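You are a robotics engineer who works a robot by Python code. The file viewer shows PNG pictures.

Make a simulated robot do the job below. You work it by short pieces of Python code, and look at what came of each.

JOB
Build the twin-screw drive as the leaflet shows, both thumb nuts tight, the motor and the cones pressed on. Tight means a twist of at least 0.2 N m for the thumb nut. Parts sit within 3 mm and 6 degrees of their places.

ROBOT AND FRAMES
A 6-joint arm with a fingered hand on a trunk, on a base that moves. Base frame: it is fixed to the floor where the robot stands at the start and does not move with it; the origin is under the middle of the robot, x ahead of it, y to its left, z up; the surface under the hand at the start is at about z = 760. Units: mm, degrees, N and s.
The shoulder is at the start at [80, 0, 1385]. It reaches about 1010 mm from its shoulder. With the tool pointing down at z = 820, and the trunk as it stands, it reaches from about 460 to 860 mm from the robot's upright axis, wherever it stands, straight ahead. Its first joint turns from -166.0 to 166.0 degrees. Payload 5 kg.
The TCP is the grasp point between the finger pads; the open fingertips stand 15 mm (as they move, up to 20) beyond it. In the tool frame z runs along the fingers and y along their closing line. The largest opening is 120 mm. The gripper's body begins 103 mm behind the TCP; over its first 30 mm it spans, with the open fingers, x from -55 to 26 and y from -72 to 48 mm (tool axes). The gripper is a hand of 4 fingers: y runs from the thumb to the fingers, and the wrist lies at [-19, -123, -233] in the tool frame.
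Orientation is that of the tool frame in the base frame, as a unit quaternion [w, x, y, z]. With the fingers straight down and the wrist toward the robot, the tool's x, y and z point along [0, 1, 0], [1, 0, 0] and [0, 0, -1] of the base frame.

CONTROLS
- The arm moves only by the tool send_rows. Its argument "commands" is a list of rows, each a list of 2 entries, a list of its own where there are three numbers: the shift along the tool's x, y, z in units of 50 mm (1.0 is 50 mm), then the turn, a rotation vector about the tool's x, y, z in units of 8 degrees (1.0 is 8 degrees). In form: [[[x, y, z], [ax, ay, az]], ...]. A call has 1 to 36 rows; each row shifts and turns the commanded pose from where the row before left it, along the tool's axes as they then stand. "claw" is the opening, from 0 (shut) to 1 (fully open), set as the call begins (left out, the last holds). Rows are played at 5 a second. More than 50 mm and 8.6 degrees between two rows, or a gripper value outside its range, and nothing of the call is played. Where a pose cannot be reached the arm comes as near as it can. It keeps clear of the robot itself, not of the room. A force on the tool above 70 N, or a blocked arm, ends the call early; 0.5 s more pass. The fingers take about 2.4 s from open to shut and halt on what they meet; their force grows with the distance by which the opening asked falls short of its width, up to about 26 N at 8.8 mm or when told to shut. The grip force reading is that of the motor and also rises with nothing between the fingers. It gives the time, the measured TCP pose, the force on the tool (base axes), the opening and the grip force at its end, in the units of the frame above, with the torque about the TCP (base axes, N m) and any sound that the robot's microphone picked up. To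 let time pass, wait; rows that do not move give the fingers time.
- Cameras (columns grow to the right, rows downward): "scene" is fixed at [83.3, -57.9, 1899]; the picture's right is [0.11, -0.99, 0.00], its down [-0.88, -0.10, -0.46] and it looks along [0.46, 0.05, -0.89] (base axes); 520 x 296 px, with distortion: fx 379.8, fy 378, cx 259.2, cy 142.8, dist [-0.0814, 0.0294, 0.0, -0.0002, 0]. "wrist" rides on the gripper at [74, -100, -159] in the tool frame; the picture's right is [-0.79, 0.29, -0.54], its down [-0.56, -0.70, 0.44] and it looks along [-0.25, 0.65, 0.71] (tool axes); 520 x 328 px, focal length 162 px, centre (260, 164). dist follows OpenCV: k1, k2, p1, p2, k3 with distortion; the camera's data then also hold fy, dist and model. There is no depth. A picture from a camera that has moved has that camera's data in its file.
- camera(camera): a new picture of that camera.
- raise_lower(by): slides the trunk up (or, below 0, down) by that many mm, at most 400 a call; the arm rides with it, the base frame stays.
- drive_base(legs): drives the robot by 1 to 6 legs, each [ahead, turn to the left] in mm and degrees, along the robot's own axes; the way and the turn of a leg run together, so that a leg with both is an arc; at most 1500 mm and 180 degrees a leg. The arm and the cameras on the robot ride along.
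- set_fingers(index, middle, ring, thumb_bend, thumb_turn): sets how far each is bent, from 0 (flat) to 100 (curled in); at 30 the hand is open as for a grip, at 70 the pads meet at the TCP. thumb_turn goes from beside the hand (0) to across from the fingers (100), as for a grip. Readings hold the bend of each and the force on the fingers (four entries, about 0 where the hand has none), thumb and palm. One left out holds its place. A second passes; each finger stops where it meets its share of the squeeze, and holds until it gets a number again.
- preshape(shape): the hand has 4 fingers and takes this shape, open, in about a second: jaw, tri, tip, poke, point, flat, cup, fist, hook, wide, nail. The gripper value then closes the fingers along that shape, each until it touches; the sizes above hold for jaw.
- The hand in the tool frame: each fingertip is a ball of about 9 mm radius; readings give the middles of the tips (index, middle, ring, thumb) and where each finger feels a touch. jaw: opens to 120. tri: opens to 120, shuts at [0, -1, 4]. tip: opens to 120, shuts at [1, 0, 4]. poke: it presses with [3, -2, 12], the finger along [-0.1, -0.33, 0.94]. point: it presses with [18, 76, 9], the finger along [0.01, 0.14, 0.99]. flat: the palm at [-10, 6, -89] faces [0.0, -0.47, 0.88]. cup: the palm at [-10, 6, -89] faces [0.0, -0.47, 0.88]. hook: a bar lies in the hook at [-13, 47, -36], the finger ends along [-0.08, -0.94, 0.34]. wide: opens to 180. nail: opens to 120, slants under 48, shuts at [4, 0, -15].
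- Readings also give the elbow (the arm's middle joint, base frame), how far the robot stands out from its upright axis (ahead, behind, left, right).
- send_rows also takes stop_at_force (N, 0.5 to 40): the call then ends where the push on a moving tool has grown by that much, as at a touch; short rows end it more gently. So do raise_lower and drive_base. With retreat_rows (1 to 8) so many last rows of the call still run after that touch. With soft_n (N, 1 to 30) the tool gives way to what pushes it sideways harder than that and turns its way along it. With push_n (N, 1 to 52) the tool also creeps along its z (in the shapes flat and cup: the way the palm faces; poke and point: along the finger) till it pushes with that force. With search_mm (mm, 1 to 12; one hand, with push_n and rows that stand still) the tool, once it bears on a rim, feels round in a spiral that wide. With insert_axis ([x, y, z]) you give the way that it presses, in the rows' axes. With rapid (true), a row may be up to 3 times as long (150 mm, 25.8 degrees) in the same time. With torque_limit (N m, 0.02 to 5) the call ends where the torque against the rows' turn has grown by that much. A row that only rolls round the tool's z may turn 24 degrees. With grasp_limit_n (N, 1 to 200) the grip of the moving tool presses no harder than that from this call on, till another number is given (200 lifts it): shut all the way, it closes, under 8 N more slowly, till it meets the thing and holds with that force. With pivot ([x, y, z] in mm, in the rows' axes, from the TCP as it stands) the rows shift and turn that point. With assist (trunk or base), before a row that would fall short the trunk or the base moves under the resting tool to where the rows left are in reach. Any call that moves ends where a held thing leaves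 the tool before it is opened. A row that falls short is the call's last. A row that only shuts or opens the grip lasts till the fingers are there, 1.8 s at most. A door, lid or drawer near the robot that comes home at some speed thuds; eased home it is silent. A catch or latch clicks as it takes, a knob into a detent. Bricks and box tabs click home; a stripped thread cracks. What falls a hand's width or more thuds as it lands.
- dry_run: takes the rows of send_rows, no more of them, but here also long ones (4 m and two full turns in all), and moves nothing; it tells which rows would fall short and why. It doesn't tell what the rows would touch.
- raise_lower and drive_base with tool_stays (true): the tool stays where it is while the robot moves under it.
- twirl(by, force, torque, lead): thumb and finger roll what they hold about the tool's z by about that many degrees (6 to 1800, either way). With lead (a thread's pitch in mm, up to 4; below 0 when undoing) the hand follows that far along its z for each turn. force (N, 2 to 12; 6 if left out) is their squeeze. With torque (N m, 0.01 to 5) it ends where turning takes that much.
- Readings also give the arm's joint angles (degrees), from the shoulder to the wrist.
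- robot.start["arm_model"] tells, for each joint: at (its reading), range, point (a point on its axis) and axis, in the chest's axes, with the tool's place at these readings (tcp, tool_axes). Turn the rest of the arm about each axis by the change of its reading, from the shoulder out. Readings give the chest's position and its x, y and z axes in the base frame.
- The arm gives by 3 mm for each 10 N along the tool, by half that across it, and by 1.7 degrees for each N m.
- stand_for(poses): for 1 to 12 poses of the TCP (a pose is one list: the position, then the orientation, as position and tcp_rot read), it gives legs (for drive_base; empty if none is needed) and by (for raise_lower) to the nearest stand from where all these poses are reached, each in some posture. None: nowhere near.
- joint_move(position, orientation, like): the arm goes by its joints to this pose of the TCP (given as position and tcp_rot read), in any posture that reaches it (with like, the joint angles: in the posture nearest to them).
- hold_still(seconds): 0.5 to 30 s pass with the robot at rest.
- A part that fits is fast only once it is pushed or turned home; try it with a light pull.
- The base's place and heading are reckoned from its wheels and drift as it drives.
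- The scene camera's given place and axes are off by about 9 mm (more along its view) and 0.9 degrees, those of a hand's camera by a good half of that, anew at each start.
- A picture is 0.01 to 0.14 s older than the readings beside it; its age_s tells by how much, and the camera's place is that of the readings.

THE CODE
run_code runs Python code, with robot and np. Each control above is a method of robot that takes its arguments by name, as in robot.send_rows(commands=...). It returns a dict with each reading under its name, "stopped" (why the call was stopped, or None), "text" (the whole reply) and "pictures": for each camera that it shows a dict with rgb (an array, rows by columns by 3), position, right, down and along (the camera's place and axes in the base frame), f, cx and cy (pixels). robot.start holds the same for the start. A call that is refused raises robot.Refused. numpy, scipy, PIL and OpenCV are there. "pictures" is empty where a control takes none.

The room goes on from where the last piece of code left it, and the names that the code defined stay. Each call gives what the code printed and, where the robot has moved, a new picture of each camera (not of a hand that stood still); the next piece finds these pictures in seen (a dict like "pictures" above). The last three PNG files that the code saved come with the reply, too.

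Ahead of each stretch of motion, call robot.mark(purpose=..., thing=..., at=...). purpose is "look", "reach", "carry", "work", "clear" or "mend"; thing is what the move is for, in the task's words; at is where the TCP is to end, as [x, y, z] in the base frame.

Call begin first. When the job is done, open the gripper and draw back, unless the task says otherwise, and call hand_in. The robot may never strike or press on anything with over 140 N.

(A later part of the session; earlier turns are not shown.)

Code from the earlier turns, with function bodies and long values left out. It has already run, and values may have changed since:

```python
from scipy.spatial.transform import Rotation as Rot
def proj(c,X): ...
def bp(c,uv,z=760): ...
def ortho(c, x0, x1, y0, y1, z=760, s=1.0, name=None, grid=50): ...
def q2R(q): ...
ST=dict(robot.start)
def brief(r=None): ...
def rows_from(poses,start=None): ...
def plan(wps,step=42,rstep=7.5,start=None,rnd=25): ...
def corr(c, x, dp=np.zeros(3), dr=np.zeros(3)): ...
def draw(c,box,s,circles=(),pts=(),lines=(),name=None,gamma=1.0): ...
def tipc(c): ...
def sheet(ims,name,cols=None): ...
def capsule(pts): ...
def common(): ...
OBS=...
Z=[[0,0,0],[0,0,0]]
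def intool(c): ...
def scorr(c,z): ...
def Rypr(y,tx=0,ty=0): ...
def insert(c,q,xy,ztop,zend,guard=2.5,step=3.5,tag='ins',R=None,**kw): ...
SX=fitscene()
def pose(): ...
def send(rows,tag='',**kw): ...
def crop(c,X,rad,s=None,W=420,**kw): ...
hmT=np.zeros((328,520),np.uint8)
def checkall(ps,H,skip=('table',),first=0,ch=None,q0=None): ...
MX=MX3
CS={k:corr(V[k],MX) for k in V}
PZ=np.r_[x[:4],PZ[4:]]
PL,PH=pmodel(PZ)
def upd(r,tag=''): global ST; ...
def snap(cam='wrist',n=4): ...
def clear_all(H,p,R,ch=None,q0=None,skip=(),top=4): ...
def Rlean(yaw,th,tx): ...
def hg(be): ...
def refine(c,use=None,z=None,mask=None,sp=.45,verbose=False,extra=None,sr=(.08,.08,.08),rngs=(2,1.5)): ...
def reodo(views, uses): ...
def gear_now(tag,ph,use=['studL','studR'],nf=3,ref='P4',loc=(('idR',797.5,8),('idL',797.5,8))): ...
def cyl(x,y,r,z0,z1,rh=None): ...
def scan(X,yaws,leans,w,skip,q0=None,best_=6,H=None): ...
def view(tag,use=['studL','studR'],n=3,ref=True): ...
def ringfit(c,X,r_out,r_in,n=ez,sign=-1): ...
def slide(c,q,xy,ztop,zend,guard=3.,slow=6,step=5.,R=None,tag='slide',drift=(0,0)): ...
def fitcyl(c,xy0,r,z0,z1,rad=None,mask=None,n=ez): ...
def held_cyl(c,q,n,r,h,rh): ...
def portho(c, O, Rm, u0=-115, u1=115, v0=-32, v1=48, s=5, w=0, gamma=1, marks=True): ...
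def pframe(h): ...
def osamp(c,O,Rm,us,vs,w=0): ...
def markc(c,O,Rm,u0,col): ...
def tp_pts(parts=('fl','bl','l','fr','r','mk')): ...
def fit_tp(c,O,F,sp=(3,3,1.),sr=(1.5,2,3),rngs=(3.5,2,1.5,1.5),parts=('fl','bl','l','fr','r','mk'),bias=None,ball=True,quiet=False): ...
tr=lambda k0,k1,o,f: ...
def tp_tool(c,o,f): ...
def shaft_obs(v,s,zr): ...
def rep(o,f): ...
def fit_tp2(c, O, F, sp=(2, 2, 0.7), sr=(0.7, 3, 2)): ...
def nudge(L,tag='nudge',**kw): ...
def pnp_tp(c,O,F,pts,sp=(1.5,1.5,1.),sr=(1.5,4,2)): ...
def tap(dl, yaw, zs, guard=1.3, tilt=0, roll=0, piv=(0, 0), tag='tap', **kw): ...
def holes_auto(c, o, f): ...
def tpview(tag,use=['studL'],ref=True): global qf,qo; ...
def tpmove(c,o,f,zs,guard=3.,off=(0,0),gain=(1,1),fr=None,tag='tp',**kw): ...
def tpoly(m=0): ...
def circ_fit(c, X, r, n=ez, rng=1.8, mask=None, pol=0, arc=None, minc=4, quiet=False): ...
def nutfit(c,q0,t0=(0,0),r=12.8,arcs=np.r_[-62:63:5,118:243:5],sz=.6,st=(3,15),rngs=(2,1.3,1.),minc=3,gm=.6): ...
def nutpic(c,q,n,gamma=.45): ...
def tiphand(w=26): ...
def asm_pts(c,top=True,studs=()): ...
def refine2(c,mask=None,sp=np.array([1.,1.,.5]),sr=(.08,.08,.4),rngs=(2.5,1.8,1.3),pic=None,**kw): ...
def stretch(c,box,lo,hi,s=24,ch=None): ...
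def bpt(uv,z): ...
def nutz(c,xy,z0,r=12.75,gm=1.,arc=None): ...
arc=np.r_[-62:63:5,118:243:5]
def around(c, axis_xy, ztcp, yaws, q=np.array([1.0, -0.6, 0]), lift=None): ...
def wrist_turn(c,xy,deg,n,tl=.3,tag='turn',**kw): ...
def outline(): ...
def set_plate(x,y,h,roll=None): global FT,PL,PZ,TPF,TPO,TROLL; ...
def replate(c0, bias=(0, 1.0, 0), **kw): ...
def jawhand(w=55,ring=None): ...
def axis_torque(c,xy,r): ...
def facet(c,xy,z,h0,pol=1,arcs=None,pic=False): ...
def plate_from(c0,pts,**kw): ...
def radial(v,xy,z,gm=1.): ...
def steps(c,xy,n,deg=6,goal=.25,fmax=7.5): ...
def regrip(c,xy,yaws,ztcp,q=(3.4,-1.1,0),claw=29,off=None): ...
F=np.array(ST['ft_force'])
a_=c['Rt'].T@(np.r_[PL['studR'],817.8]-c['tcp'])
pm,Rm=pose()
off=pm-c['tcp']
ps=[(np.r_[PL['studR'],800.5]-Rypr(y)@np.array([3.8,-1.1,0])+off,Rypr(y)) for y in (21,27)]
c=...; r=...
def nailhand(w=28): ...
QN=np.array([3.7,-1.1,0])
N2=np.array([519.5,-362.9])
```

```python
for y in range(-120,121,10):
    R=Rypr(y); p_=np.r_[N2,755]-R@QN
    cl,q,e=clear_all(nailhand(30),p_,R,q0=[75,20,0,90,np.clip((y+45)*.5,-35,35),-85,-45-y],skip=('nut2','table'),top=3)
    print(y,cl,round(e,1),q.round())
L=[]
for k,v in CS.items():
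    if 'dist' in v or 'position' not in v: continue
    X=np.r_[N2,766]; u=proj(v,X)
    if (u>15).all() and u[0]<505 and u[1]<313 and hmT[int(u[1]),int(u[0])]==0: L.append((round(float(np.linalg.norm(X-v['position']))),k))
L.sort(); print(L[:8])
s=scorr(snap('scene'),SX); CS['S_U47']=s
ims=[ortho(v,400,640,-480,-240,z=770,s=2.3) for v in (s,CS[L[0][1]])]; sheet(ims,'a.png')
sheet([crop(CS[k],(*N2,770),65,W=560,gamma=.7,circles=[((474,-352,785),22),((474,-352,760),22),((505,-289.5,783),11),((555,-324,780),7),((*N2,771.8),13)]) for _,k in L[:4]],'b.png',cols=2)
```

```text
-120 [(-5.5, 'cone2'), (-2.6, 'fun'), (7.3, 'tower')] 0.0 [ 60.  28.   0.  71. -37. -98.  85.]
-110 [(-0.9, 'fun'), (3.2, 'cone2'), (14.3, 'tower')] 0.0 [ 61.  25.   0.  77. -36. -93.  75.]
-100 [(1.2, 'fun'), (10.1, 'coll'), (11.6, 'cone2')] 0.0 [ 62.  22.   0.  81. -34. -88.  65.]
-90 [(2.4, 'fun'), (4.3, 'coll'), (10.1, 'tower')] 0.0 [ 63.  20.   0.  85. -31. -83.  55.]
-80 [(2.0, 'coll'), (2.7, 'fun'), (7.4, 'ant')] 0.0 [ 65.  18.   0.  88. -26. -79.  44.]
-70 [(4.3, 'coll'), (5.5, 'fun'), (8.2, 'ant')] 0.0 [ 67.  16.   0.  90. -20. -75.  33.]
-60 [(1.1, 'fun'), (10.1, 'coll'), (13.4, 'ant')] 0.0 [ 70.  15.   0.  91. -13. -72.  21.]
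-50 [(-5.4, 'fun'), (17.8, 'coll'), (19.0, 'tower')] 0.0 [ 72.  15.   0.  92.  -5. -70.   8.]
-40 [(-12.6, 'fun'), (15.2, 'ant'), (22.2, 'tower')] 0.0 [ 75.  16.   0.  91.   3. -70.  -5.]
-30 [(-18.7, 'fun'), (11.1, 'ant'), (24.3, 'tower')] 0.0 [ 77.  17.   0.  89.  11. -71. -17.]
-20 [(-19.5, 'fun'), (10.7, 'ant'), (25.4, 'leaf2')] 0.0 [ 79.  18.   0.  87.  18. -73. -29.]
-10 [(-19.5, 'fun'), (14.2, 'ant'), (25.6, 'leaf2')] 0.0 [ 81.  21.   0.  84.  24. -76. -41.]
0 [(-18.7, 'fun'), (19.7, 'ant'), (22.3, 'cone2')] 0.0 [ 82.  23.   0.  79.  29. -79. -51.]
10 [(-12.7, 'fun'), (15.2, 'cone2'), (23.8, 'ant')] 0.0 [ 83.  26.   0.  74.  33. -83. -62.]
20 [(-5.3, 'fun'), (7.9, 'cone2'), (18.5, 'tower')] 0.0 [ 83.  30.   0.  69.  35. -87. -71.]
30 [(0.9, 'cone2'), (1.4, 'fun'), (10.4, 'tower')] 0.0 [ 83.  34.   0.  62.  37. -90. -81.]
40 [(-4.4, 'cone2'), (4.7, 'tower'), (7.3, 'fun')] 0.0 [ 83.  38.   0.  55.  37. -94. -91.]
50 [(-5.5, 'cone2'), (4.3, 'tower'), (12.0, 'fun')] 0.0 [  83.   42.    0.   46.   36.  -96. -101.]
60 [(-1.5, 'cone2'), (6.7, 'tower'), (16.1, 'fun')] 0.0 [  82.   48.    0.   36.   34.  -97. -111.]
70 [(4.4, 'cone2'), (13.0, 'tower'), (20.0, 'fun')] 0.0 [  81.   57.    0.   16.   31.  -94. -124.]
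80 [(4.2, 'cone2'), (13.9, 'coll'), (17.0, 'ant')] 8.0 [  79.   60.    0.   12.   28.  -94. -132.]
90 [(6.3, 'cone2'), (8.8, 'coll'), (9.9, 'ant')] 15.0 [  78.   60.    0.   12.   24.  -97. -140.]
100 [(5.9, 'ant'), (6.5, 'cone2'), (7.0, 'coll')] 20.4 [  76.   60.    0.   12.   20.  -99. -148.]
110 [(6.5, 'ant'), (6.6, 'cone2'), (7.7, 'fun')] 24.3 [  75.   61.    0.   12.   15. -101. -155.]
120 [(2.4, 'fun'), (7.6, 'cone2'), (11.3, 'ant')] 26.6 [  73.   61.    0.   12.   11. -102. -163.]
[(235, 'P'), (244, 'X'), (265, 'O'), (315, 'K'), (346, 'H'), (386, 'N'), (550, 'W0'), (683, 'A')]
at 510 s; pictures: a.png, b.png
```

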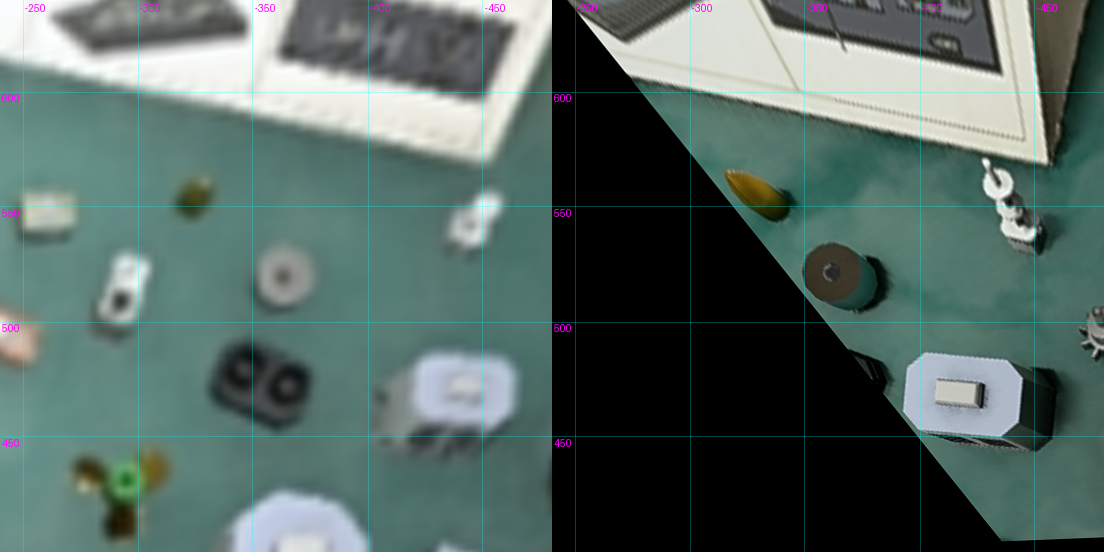

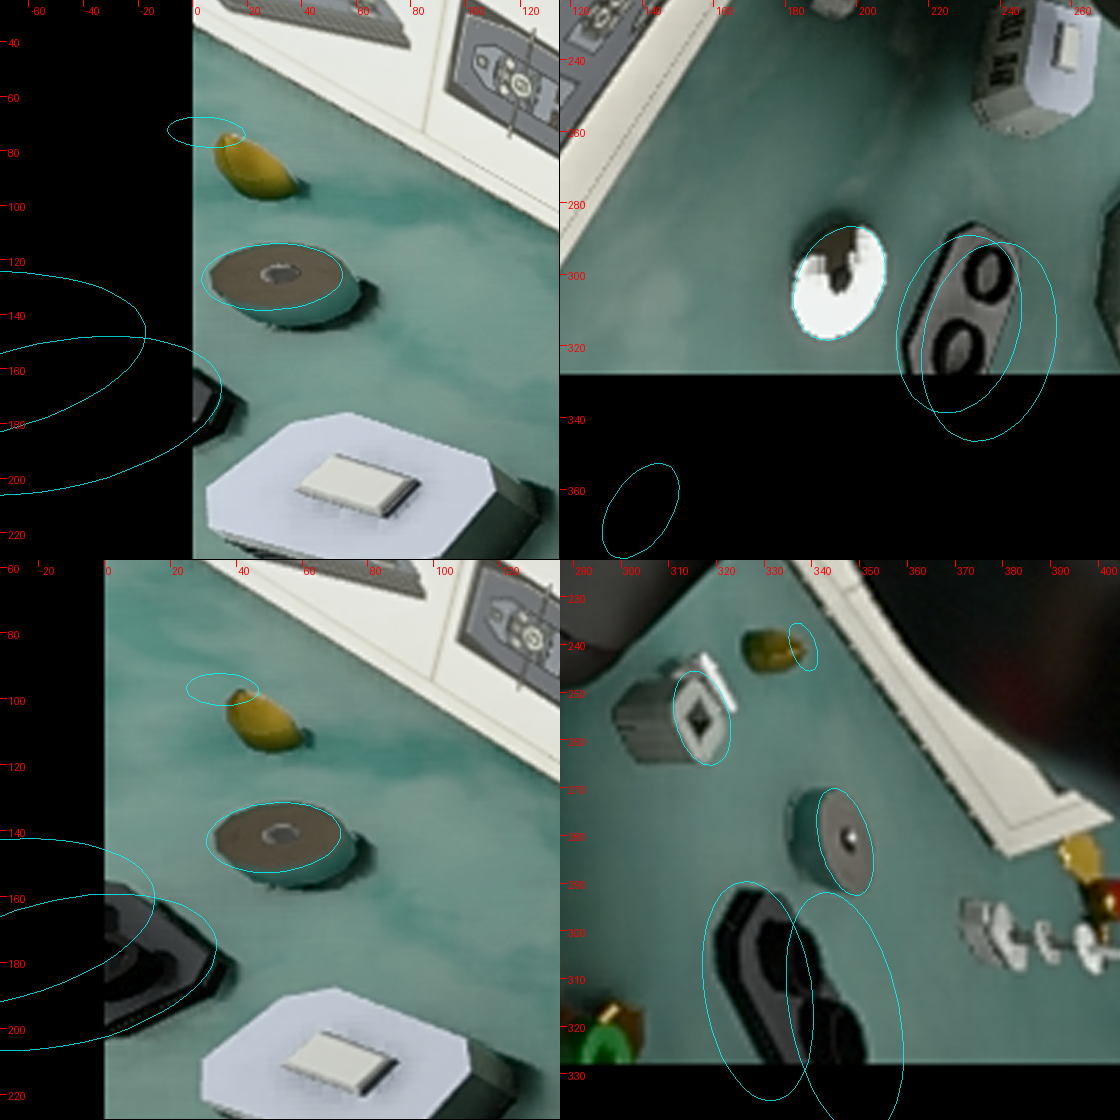

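```python
vX,vK,vO=[corr(CS[k],MX) for k in ('X','K','O')]
sheet([ortho(v,440,510,-390,-315,z=z,s=5,grid=10) for z in (764,770) for v in (vX,vK,s)],'a.png',cols=3)
```

```text
at 510 s; pictures: a.png
```

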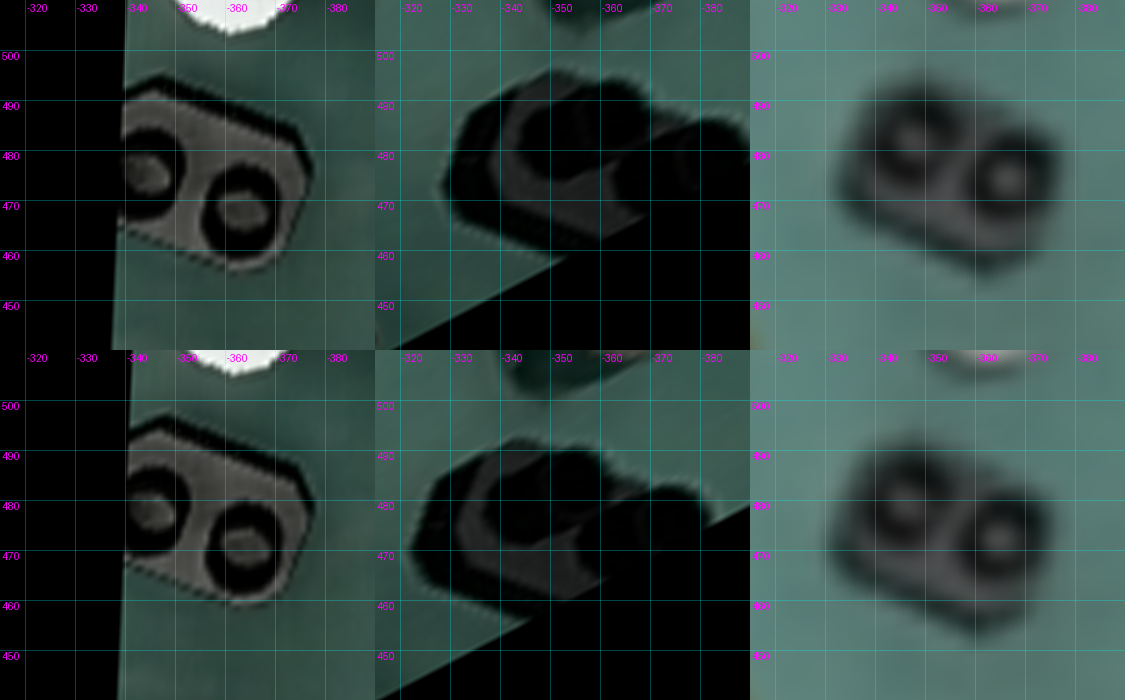

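```python
OBS['fun']=([np.array(v,float) for v in ((495,-346),(485,-374),(477,-378),(461,-372),(456,-361),(465,-334),(473,-329),(489,-336))],769)
OBS['fun1']=(478,-345,8.5,778); OBS['fun2']=(471,-364,8.5,778); OBS['cone2']=(553,-326,8,780)
p,R=pose(); Rn=Rypr(-60); hov=np.r_[N2,783.]-Rn@QN
wps=[(p+[0,0,30],R),(np.array([495,150,842.]),Rypr(-14)),(np.array([510,-280,832.]),Rypr(-55)),(hov+[0,8,22],Rn),(hov,Rn)]
ps=plan(wps,42,7,rnd=22); checkall(ps,nailhand(32),skip=('table',))
print(clear_all(nailhand(32),hov-[0,0,28],Rn,skip=('nut2','table'),q0=[70,15,0,91,-13,-72,21]))
d=robot.dry_run(commands=rows_from(ps)); print(d['text'][:100])
if 'every row is in reach' in d['text']:
    robot.mark(purpose='clear',thing='thumb nut',at=(p+[0,0,30]).round().tolist())
    r=send([Z],'open',claw=32/120,grasp_limit_n=10); print(r['finger forces'],r['fingertips'])
    if max(r['finger forces'])>.5: r=send([Z],'open'); print(r['finger forces'])
    CS['U48']=refine2(corr(snap(n=4),MX),studs=['studL'])
    robot.mark(purpose='reach',thing='thumb nut',at=[516,-365,755])
    r=send(rows_from(ps),'to nut2')
    c=corr(snap(n=4),MX); CS['V1']=c; print(c['tcp'])
    crop(c,(*N2,770),60,W=900,gamma=.6,circles=[((*N2,771.8),12.8)]+tipc(c),name='a.png')
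```

```text
ik 0.0 j6 95 n 17 studR:11 studR:31 deck:53 ridge:49 ridge:41 ridge:40 ridge:43 deck:50 ridge2:49 deck:49 deck:50 deck:53 coll:57 coll:50 coll:38 coll:30 nut2:18
([(2.9, 'fun'), (7.5, 'fun1'), (9.5, 'coll'), (13.1, 'ant')], array([ 69.57741607,  15.23961833,   0.        ,  91.39005323,
       -12.93882731, -71.89502212,  20.892214  ]), np.float64(5.1441131778049426e-12))
every row is in reach
fingertips at the last pose, as now bent (base frame): [[525.0, -384.0, 798.0]
t 511.9 p [488.61 226.01 800.4 ] ypr [-2.8 -0.1  0.1] F [0.2, 0.3, -0.1] M [-0.02, -0.03, 0.02] w 33.8 gf 0.0 stop None
[0.0, 0.0, 0.0, 0.0, 0.0, 0.0] [[2.8, 26.3, -15.6], [-11.0, -4.8, -57.3], [-32.8, -7.9, -66.1], [2.4, -27.2, -17.3]]
refine2 [ 0.24 -0.39  0.23  0.01  0.03 -0.  ] 167 med px 0.08 sd [0.19 0.19 0.29]
t 516.0 p [ 515.49 -365.77  783.9 ] ypr [-60.    0.2  -0.3] F [0.6, -0.5, -1.0] M [-0.05, 0.01, 0.01] w 33.3 gf 0.0 stop None
[ 515.9638976  -365.75727586  783.63047685]
at 516 s; pictures: scene, wrist, a.png
```

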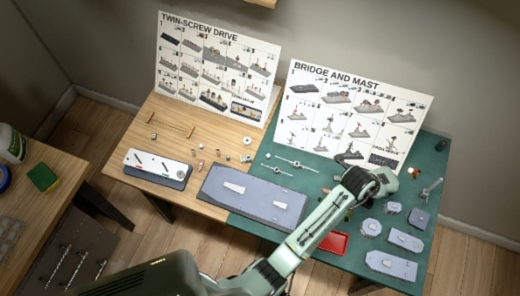

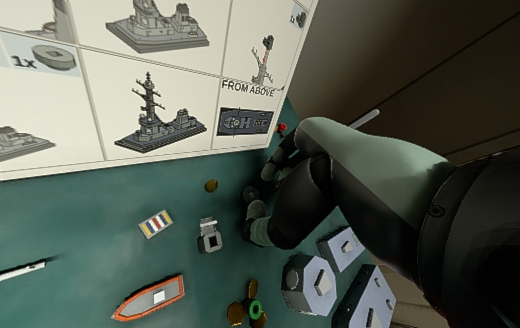

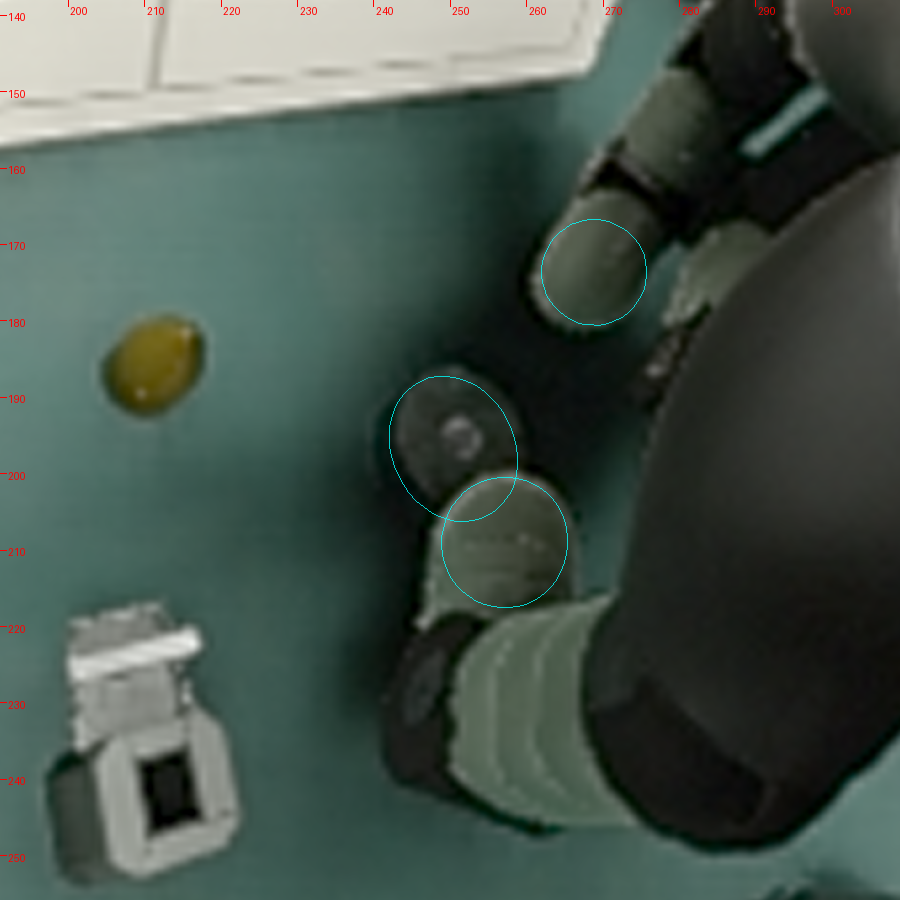

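```python
Xa=bp(c,(251.3,195.2),771.8); Xb=circ_fit(c,Xa,12.7,pol=0,minc=2); print(Xa,Xb)
X=(Xa+Xb)/2; N2=X[:2]; Rn=Rypr(-64); pm,Rm=pose(); off=pm-c['tcp']; QN=np.array([3.5,-1.1,0])
tg=np.r_[N2,755.6]-Rn@QN+off; print(clear_all(nailhand(32),tg,Rn,skip=('nut2','table')))
rv=Rot.from_matrix(Rm.T@Rn).as_rotvec()
ps=[(pm+(tg-pm)*[a,a,b],Rm@Rot.from_rotvec(rv*a).as_matrix()) for a,b in ((.6,.15),(1,.35),(1,.55),(1,.72),(1,.87),(1,1))]
r=send(rows_from(ps),'down',stop_at_force=2.); print(r['finger forces'],r.get('touch'))
c=corr(snap(n=4),MX); CS['V2']=c; print(c['tcp'])
Xb=circ_fit(c,np.r_[N2,771.8],12.7,pol=0,minc=2); print('nut in tool',c['Rt'].T@(Xb-c['tcp']))
crop(c,(*N2,770),40,W=800,gamma=.5,circles=[(Xb,12.8),(Xb,3.2)]+tipc(c),name='a.png')
```

```text
circle [-0.35 -0.27] 39 0.11
[ 520.41093482 -364.89106771  771.8       ] [ 520.06381844 -365.15853215  771.8       ]
([(4.4, 'fun'), (8.6, 'ant'), (8.8, 'coll'), (9.4, 'fun1')], array([ 68.71748527,  15.79272904,   0.        ,  90.74528267,
       -15.76353332, -72.9616419 ,  25.64942339]), np.float64(3.371777404080518e-13))
t 517.6 p [ 519.72 -367.91  755.1 ] ypr [-63.7   0.3  -0.2] F [0.4, 0.6, -0.1] M [-0.02, 0.0, 0.02] w 33.3 gf 0.0 stop None
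[0.2, 0.0, 0.0, 0.0, 0.0, 0.0] None
[ 519.39412419 -367.56025754  754.33554924]
circle [ 0.55 -0.01] 41 0.15
nut in tool [  2.33086332  -1.73264179 -17.46000386]
at 518 s; pictures: scene, wrist, a.png
```

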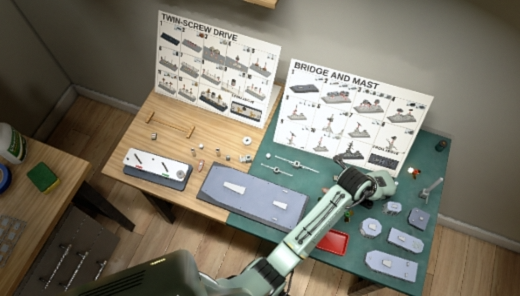

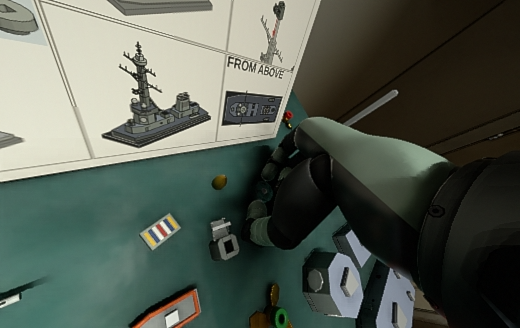

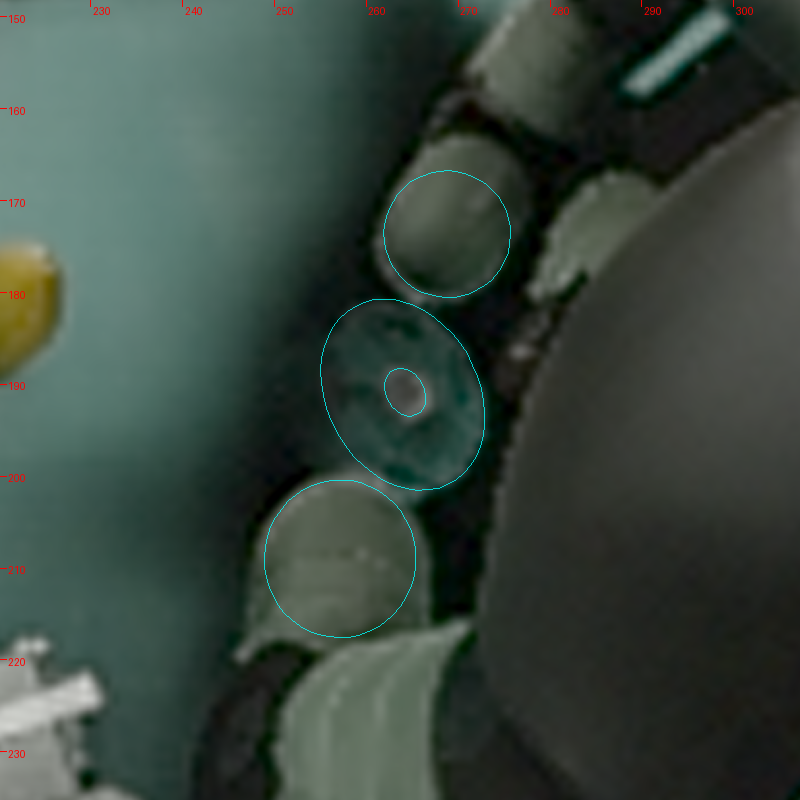

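```python
p,R=pose()
r=send(rows_from([(p+R@[-1.,-.4,0]*[1,1,0],R)])+[Z]*2,'grip',claw=14/120,grasp_limit_n=10); print(r['finger forces'],r.get('touch'),r['fingertips'])
c=corr(snap(n=4),MX); CS['V3']=c
Xb=circ_fit(c,Xb,12.7,pol=0,minc=2); qn=c['Rt'].T@(Xb-c['tcp']); print('nut in tool',qn)
if min(r['finger forces'][0],r['finger forces'][4])>5:
    robot.mark(purpose='carry',thing='thumb nut',at=[524,410,806])
    p,R=pose(); r=send(rows_from([(p+[0,0,z],R) for z in (3,10,20,30,36)]),'lift'); print(r['finger forces'],r.get('touch'),r['fingertips'])
    c=corr(snap(n=6),MX); CS['V4']=c
sheet([crop(intool(v),qn,22,W=560,gamma=.45,circles=[(qn,12.8),(qn,3.2)]) for v in (CS['V3'],c)],'a.png')
```

```text
t 518.7 p [ 518.42 -367.73  754.8 ] ypr [-63.7   0.3  -0.2] F [0.4, 0.0, 0.7] M [-0.04, -0.01, 0.01] w 23.9 gf 10.2 stop None
[4.5, 0.0, 0.1, 0.0, 4.4, 0.1] [[5.0, 11.7, -17.0], None, None, [3.1, -13.7, -18.0]] [[3.7, 18.8, -16.3], [-10.7, -5.2, -58.6], [-32.8, -8.3, -67.7], [2.3, -22.2, -17.8]]
circle [ 0.52 -1.24] 40 0.15
nut in tool [  3.00875645  -0.00069821 -17.08166483]
at 519 s; pictures: scene, wrist, a.png
```

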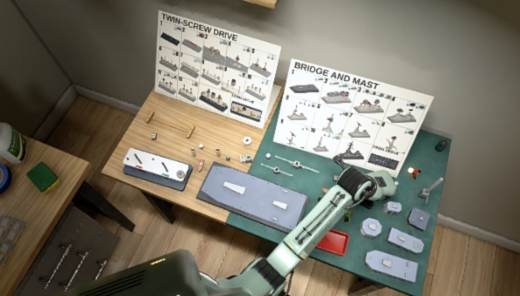

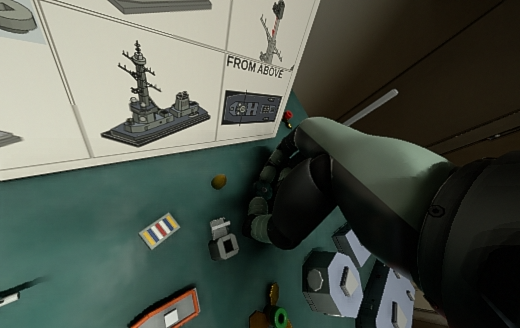

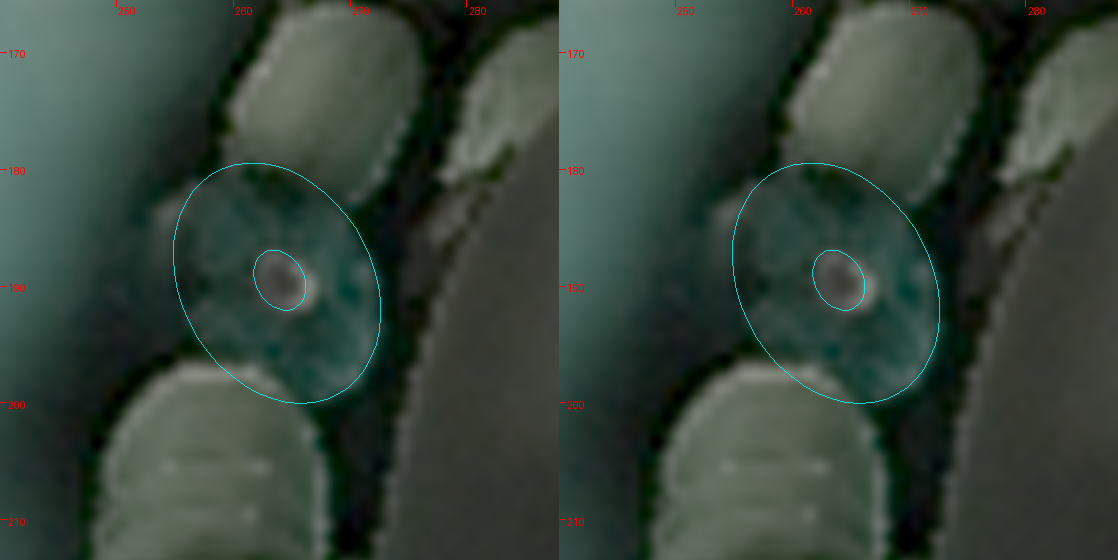

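```python
robot.mark(purpose='carry',thing='thumb nut',at=[526,412,806])
p,R=pose(); r=send([Z]+rows_from([(p+[0,0,z],R) for z in (3,10,20,32,42)]),'lift'); print(r['finger forces'],r.get('touch'),r['fingertips'])
c=corr(snap(n=6),MX); CS['V4']=c
q,n,d=nutfit(c,qn,(0,0),minc=2); 
sheet([crop(intool(v),qn,22,W=560,gamma=.45,circles=[(qn,12.8),(qn,3.2)]) for v in (CS['V3'],c)],'a.png')
OBS.pop('nut2',None)
p,R=pose(); Rn=Rypr(150); hov=np.r_[PL['studL'],817.]-Rn@np.array([3,-.5,0])
wps=[(p+[0,25,45],Rypr(-58)),(np.array([545,-100,862.]),Rypr(0)),(np.array([610,240,862.]),Rypr(75)),(np.array([590,420,850.]),Rypr(130)),(hov+[12,6,12],Rn),(hov,Rn)]
ps=plan(wps,42,7.5,rnd=25); checkall(ps,nailhand(24),skip=('table',))
print(robot.dry_run(commands=rows_from(ps)[:36])['text'][:200],len(ps))
```

```text
t 520.4 p [ 519.42 -367.71  797.5 ] ypr [-63.7   0.1  -0.1] F [-0.3, -0.2, 0.4] M [0.01, 0.03, -0.01] w 19.7 gf 10.0 stop None
[9.1, 0.0, 0.0, 0.1, 9.2, 0.1] [[4.6, 12.0, -14.6], None, None, [1.5, -12.6, -16.9]] [[4.2, 18.9, -13.8], [-11.5, -3.4, -69.4], [-33.4, -5.1, -78.4], [2.1, -21.1, -16.9]]
nut [  3.28   0.62 -16.68   2.67   1.77] sd [0.3  0.4  0.58 1.15 0.91] 49
ik 0.0 j6 112 n 31 ant:46 coll:67 coll:69 coll:75 box:80 yardp:75 yardp:71 yardp2:75 deck:80 deck:81 deck:81 brack:79 brack:76 brack:76 sl2:71 sl2:68 sl2:69 sl1:69 sl1:69 sl1:70 sl1:73 sh1:74 sh1:63 sh1:58 tp:58 tp:54 tp:52 studL:45 studL:29 studL:20 studL:15
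every row is in reach
fingertips at the last pose, as now bent (base frame): [[509.0, 412.0, 829.0], [536.0, 413.0, 884.0], [549.0, 431.0, 893.0], [544.0, 392.0, 832.0]] 31
at 520 s; pictures: scene, wrist, a.png
```

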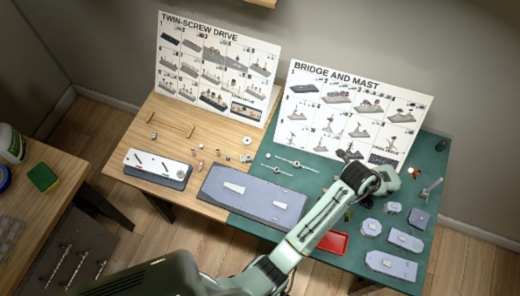

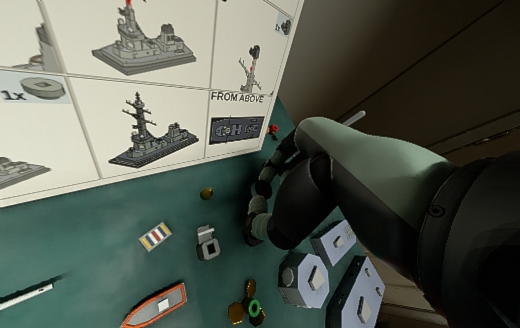

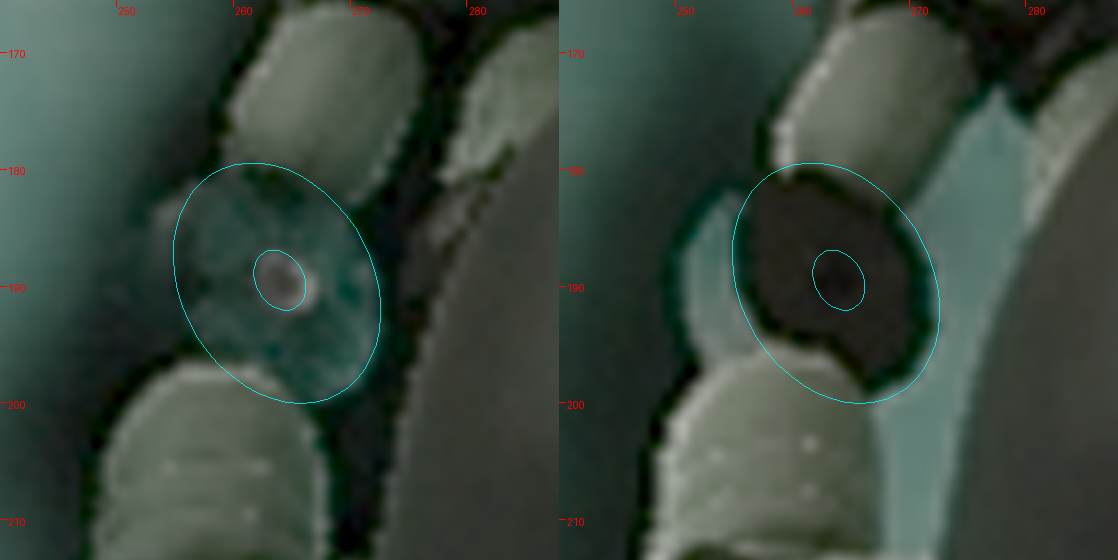

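```python
r=send(rows_from(ps),'carry'); print(r['finger forces'],r.get('touch'),r['fingertips'],r['joint angles'])
c0=corr(snap(n=6),MX); c=refine2(c0,studs=[],sp=np.array([2,2,.7]),rngs=(3.5,2.5,1.8,1.3),pic='a.png'); CS['V5']=c
q,n,d=nutfit(c,np.array([3.2,.3,-16.8]),(1,1),minc=3); nutpic(c,q,n).save('b.png')
draw(c,(60,120,360,328),3.6,gamma=.7,circles=[((*PL[k],z),3) for k,z in (('studL',815),('studR',817.8),('shL',874),('shR',874))],lines=outline(),name='c.png')
print('bottom of nut vs stud',(c['tcp']+c['Rt']@(q+11.8*n)-np.r_[PL['studL'],815]).round(2),'axis',(c['Rt']@n).round(3))
```

```text
t 526.9 p [520.84 409.78 814.3 ] ypr [150.1  -0.1  -0.1] F [0.1, -0.3, 0.0] M [0.02, 0.01, 0.02] w 19.8 gf 10.4 stop None
[8.9, 0.1, 0.0, 0.1, 8.8, 0.0] [[4.9, 12.6, -14.5], None, None, [2.3, -13.2, -16.8]] [[3.7, 18.3, -15.0], [-11.5, -3.4, -69.4], [-33.4, -5.1, -78.4], [2.2, -21.3, -16.9]] [0.4, 45.7, 0.0, 49.7, 34.3, -112.2, -111.7]
refine2 [ 2.19 -0.8   1.07 -0.02  0.   -0.08] 138 med px 0.09 sd [0.15 0.17 0.28]
nut [  2.75  -0.11 -16.56   0.9    0.4 ] sd [0.27 0.41 0.54 1.12 0.95] 50
bottom of nut vs stud [-0.65 -1.47  5.9 ] axis [ 0.008 -0.012 -1.   ]
at 527 s; pictures: scene, wrist, a.png, b.png, c.png
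```

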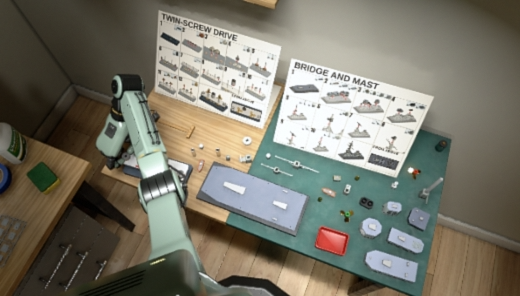

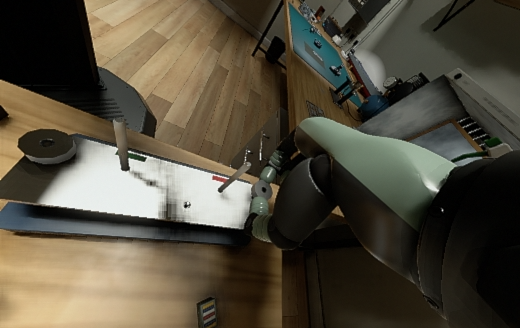

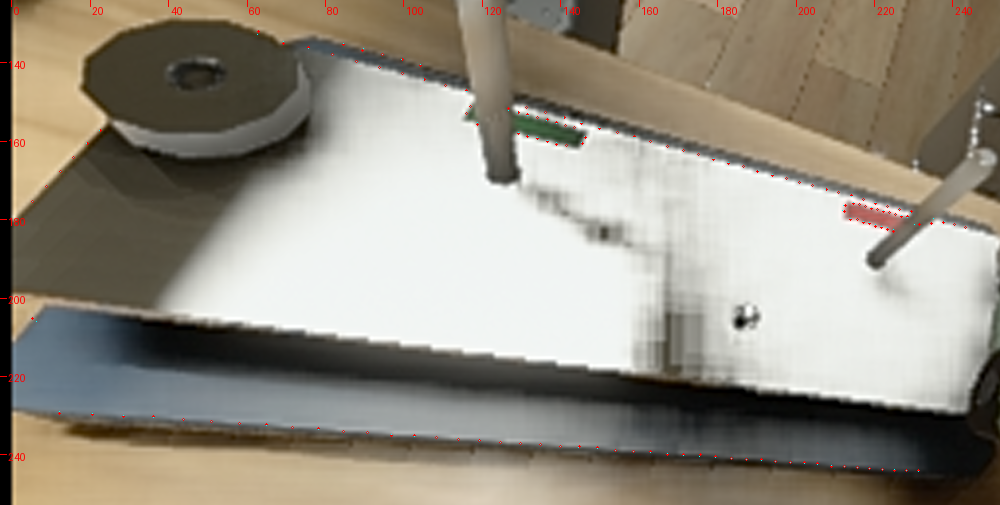

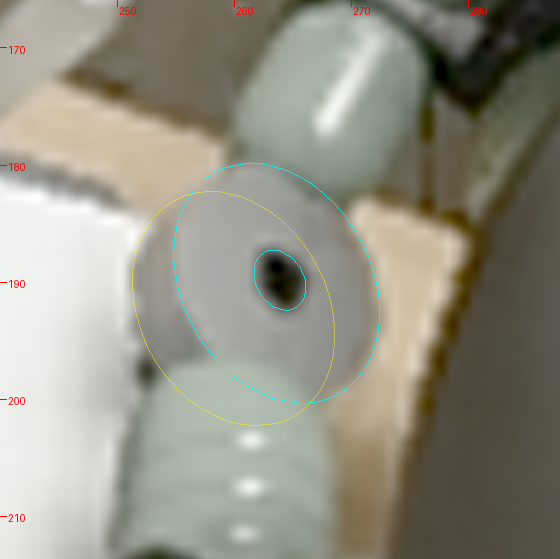

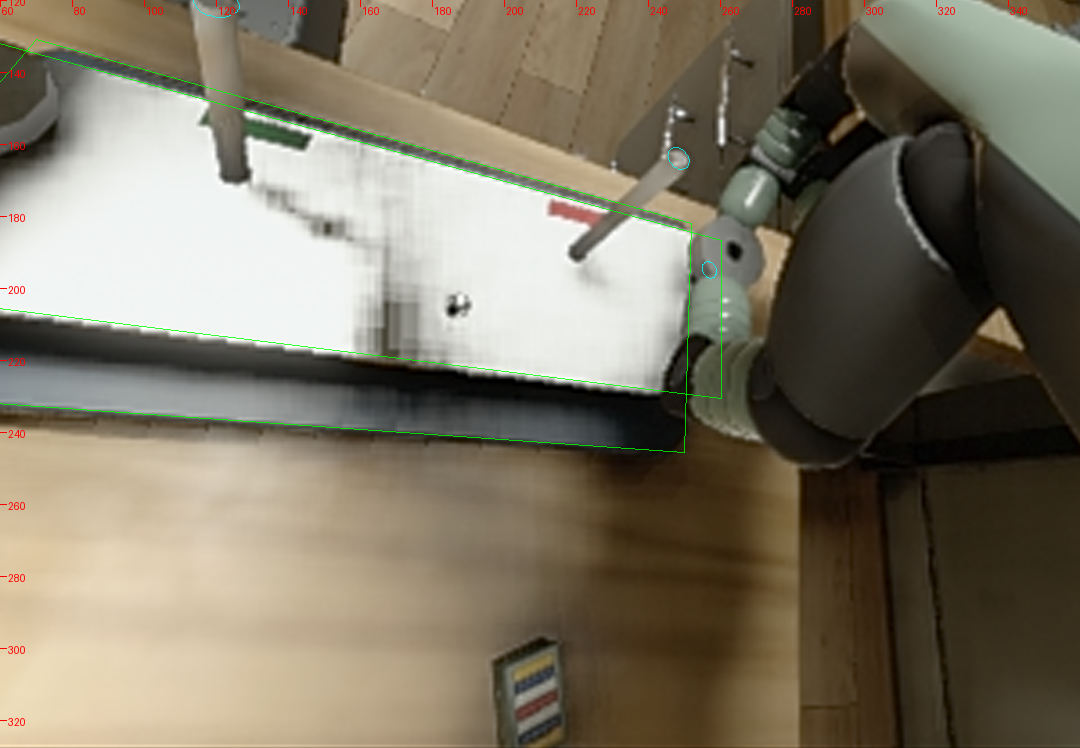

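```python
print(proj(c,np.r_[PL['shL'],805]),proj(c,np.r_[PL['pin'],811]),proj(c,np.r_[PL['studR'],817.8]))
qb=q+11.8*n*[.5,.5,1]
r=insert(c,qb,PL['studL'],815,808.5,guard=2.5,step=2.)
def view2(tag,n=4,**kw):
    c=refine2(corr(snap(n=n),MX),sp=np.array([2,2,.7]),rngs=(3.5,2.5,1.8,1.3),**kw); CS[tag]=c; return c
c=view2('V6'); q2,n2,d=nutfit(c,q,(1,1),minc=3); nutpic(c,q2,n2).save('b.png')
print('bottom of nut vs stud top',(c['tcp']+c['Rt']@(q2+11.8*n2)-np.r_[PL['studL'],815]).round(2),c['tcp'])
```

```text
[219.84736322 189.62870774] [188.10352834 203.06046162] [ 48.93274266 142.99688612]
offset [ 0.71  1.39 -5.9 ]
t 529.0 p [522.8  413.11 805.6 ] ypr [150.1  -0.3   0.1] F [1.1, 0.1, -2.6] M [0.02, 0.01, 0.05] w 19.0 gf 10.1 stop stopped in row 7: the force on the tool changed by as much as was asked; the commanded pose now lies on the row's line, as far along as the tool got
[[3.0, 11.4, -14.5], None, None, [3.1, -13.9, -15.8]] [7.5, 0.1, 0.1, 0.1, 8.5, 0.1]
refine2 [ 1.33 -0.71  1.27 -0.02 -0.01 -0.13] 130 med px 0.11 sd [0.16 0.2  0.28]
nut [  4.42  -1.39 -16.5    0.75   0.41] sd [0.26 0.39 0.54 1.17 0.99] 49
bottom of nut vs stud top [ 0.94 -0.67 -4.14] [525.08982267 413.01817633 806.15976592]
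at 529 s; pictures: scene, wrist, b.png
```

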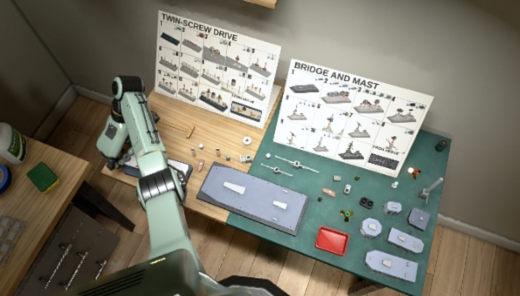

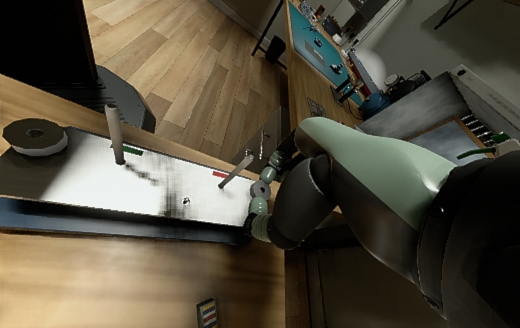

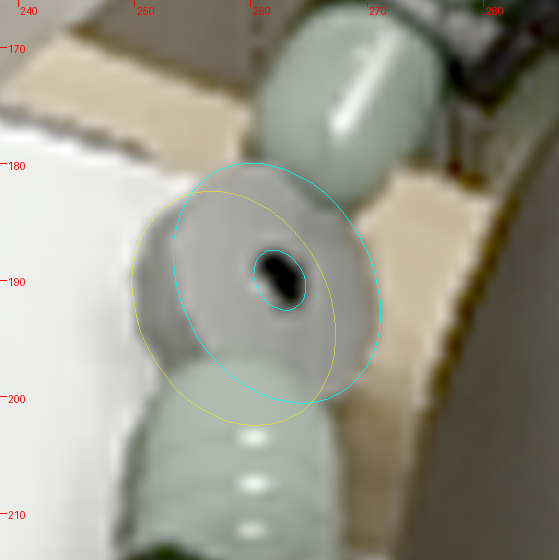

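```python
robot.mark(purpose='work',thing='thumb nut',at=[524,412,801])
p,R=pose(); a_=c['Rt'].T@(np.r_[PL['studL'],821.3]-c['tcp']); print(a_)
r=send(rows_from([(p+[0,0,-1.7],R)]),'follow')
r=upd(robot.twirl(by=900,force=7,torque=.08,lead=1.3),'twirl'); brief(r); print(r['text'])
c=view2('V7'); nutz(c,np.array(PL['studL']),818,arc=arc); print(c['tcp'],'axis in tool',c['Rt'].T@(np.r_[PL['studL'],817.8]-c['tcp']))
crop(c,(*PL['studL'],818),28,W=700,gamma=.8,circles=[((*PL['studL'],817.8),12.8)],name='a.png')
```

```text
[  4.41408519  -0.33163913 -15.13416574]
t 529.3 p [524.59 413.64 804.6 ] ypr [150.1  -0.3  -0. ] F [1.9, 0.0, 0.7] M [0.01, 0.05, 0.04] w 19.0 gf 9.8 stop None
t 586.7 p [522.88 414.11 800.3 ] ypr [150.   -0.2   0.1] F [0.2, -0.6, 0.4] M [-0.01, 0.0, -0.01] w 26.4 gf 0.1 stop None
time: 586.7
position: [528.1, 407.7, 800.3]
tcp_rot: [-0.002, -0.494, 0.869, 0.001]
ft_force: [0.2, -0.6, 0.4]
moment: [-0.01, 0.0, -0.01]
grip_width: 26.4
finger_force: 0.1
shape: nail
bend: [72.0, 95.0, 98.0, 48.0, 100.0]
finger forces: [0.1, 0.0, 0.1, 0.1, 0.2, 0.1]
fingertips: [[9.3, 22.6, -15.4], [-10.5, -3.0, -59.7], [-32.8, -6.8, -70.8], [-2.3, -24.6, -16.4]]
joint angles: [0.3, 46.4, 0.0, 45.9, 33.8, -109.6, -113.2]
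elbow: [345.6, 193.9, 1057.0]
trunk travel left (down, up): [-590.0, 250.0]
robot x, y, heading: [-6.8, 0.9, 29.5]
stands out: [792.0, 296.0, 338.0, 338.0]
chest position: [-3.6, -3.5, 1310.4]
chest axes: [[0.8699, 0.4933, -0.0002], [-0.4933, 0.8699, 0.0], [0.0002, 0.0, 1.0]]
fingers rolled: 901.0
strokes: 29
refine2 [ 1.82 -1.59  1.38 -0.02 -0.01 -0.17] 126 med px 0.1 sd [0.15 0.19 0.27]
nut [ -0.     0.   819.74  12.08] 34
[524.19186726 413.05233668 801.41779079] axis in tool [  4.02306299  -1.13637542 -16.37432061]
at 587 s; pictures: scene, wrist, a.png
```

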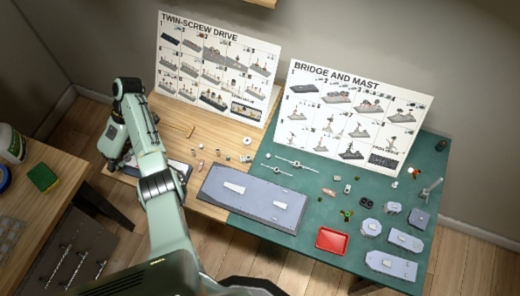

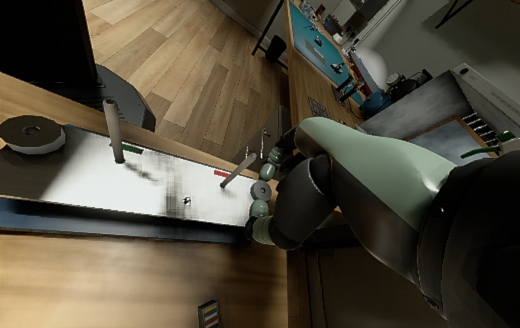

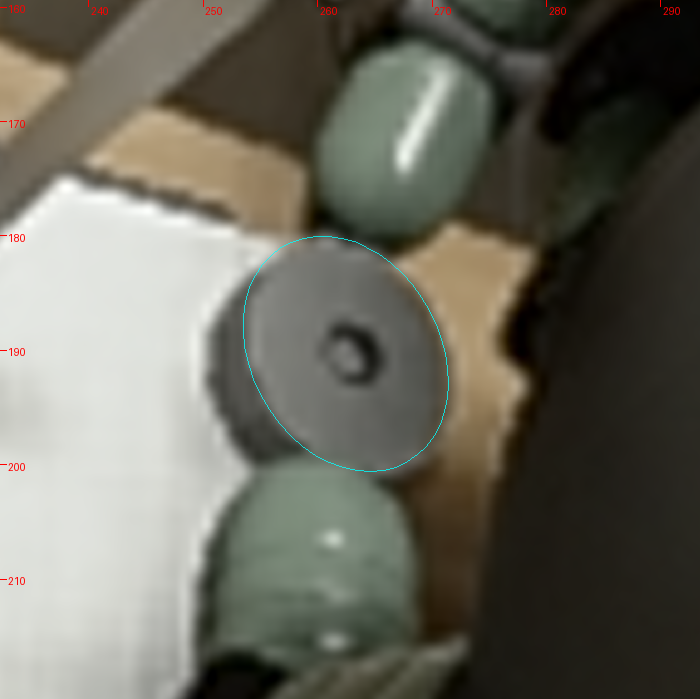

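```python
RCMD=Rypr(150)
def facet2(c,xy,z):
    a=facet(c,xy,z,0,pol=0,arcs=[(5,62),(185,55)]); return a
print('corners at',facet2(c,PL['studL'],818.3))
pm,Rm=pose(); off=(pm-c['tcp'])*[1,1,0]
ps=[(np.r_[PL['studL'],800.4]-Rypr(y)@np.array([3.6,-1.0,0])+off,Rypr(y)) for y in (155,161,165)]
checkall(ps+[(np.r_[PL['studL'],800.4]-Rypr(y)@np.array([3.6,-1.0,0]),Rypr(y)) for y in (140,120,110)],nailhand(26),skip=('tp','studL','plate','table'))
r=send(rows_from(ps),'back',claw=30/120); print(r['finger forces'],r.get('touch'),r['fingertips'])
c=view2('V8'); print(c['tcp'],'axis in tool',c['Rt'].T@(np.r_[PL['studL'],818]-c['tcp']),facet2(c,PL['studL'],818.3))
q2,n2,d=nutfit(c,c['Rt'].T@(np.r_[PL['studL'],818.3]-c['tcp']),(0,0),st=(.2,.2),minc=3); nutpic(c,q2,n2,gamma=.8).save('b.png')
```

```text
corners at (27.8, 0.06, 87, 0.3)
ik 0.0 j6 110 n 6 sh1:27 sh1:27 sh1:27 sh1:26 sh1:18 sh1:10
t 587.8 p [522.49 413.61 800.3 ] ypr [165.4   0.2   0.1] F [-0.4, -0.2, -0.5] M [0.01, 0.03, -0.04] w 28.4 gf 0.0 stop None
[0.0, 0.0, 0.0, 0.0, 0.1, 0.0] None [[3.0, 25.1, -13.9], [-11.3, -3.8, -55.7], [-33.2, -8.0, -65.2], [3.6, -25.1, -15.8]]
refine2 [ 1.16 -1.69  0.47  0.02 -0.   -0.36] 140 med px 0.1 sd [0.17 0.23 0.28]
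[524.01452407 412.62053265 800.61894668] axis in tool [  3.73894197  -0.21359271 -17.3672187 ] (2.1, 0.06, 90, 0.28)
nut [  3.27  -0.29 -16.93   0.05   0.1 ] sd [0.26 0.37 0.5  0.2  0.19] 46
at 588 s; pictures: scene, wrist, b.png
```

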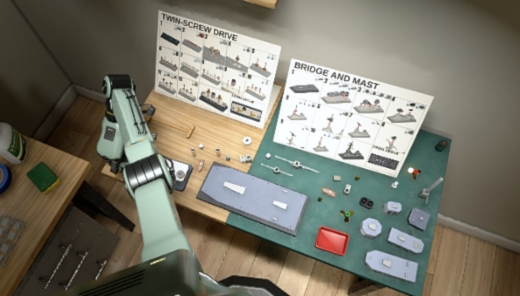

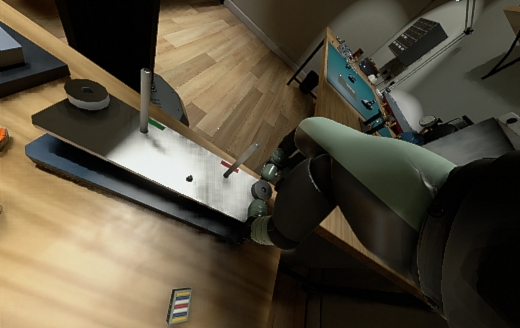

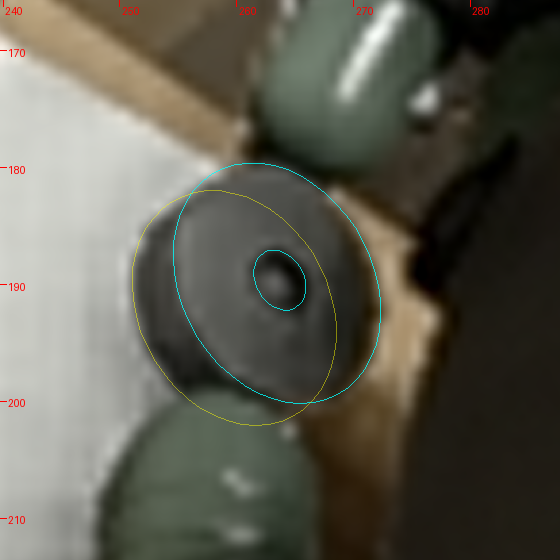

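```python
def stroke(c,xy,deg,n,tl):
    pm0,Rm0=pose(); a_t=Rm0.T@(np.r_[xy,0]-c['tcp']*[1,1,0])
    r=send([[[0,0,0],[0,0,deg/n/8]]]*n,'stroke',pivot=[float(v) for v in a_t],torque_limit=tl)
    F=np.array(r['ft_force']); R=q2R(r['tcp_rot']); aa=R@a_t/1000; tq=r['moment'][2]-(aa[0]*F[1]-aa[1]*F[0])
    print('   tq %.2f'%tq,'F tool',(R.T@F).round(1),r['finger forces'][0],r['finger forces'][4],r['fingertips'][0],r['fingertips'][3]); return r
p,R=pose()
r=send(rows_from([(p+R@[0,.6,0]*[1,1,0]+[0,0,-.3],R)])+[Z]*5,'grip',claw=11/120,grasp_limit_n=23); print(r['finger forces'],r.get('touch'),r['fingertips'],r.get('mean force'))
c=view2('V9'); print(c['tcp'],'axis in tool',c['Rt'].T@(np.r_[PL['studL'],818]-c['tcp']))
if np.hypot(*r['mean force'][:2])<4.5 and min(r['finger forces'][0],r['finger forces'][4])>12:
    r=stroke(c,PL['studL'],52,10,.17)
    c=view2('V10'); print(c['tcp'],'axis in tool',c['Rt'].T@(np.r_[PL['studL'],818]-c['tcp']),facet2(c,PL['studL'],818))
sheet([stretch(v,(245,170,282,207),0,200,15) for v in (CS['V9'],c)],'a.png')
```

```text
t 589.8 p [522.59 413.71 799.8 ] ypr [165.3   0.    0.2] F [1.2, 0.5, 0.3] M [-0.01, 0.06, 0.01] w 15.5 gf 14.0 stop None
[11.9, 0.1, 0.0, 0.1, 13.4, 0.0] [[4.6, 11.2, -15.0], None, None, [3.1, -13.0, -16.8]] [[4.1, 15.4, -15.7], [-10.8, -3.2, -68.7], [-32.8, -4.7, -78.7], [3.1, -19.6, -16.8]] [1.52, -0.04, 0.25]
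refine2 [ 0.84 -1.2   0.84 -0.    0.   -0.16] 142 med px 0.08 sd [0.15 0.2  0.25]
[523.85641884 412.54898496 800.59488575] axis in tool [  3.62610001  -0.31128046 -17.3945229 ]
at 590 s; pictures: scene, wrist, a.png
```

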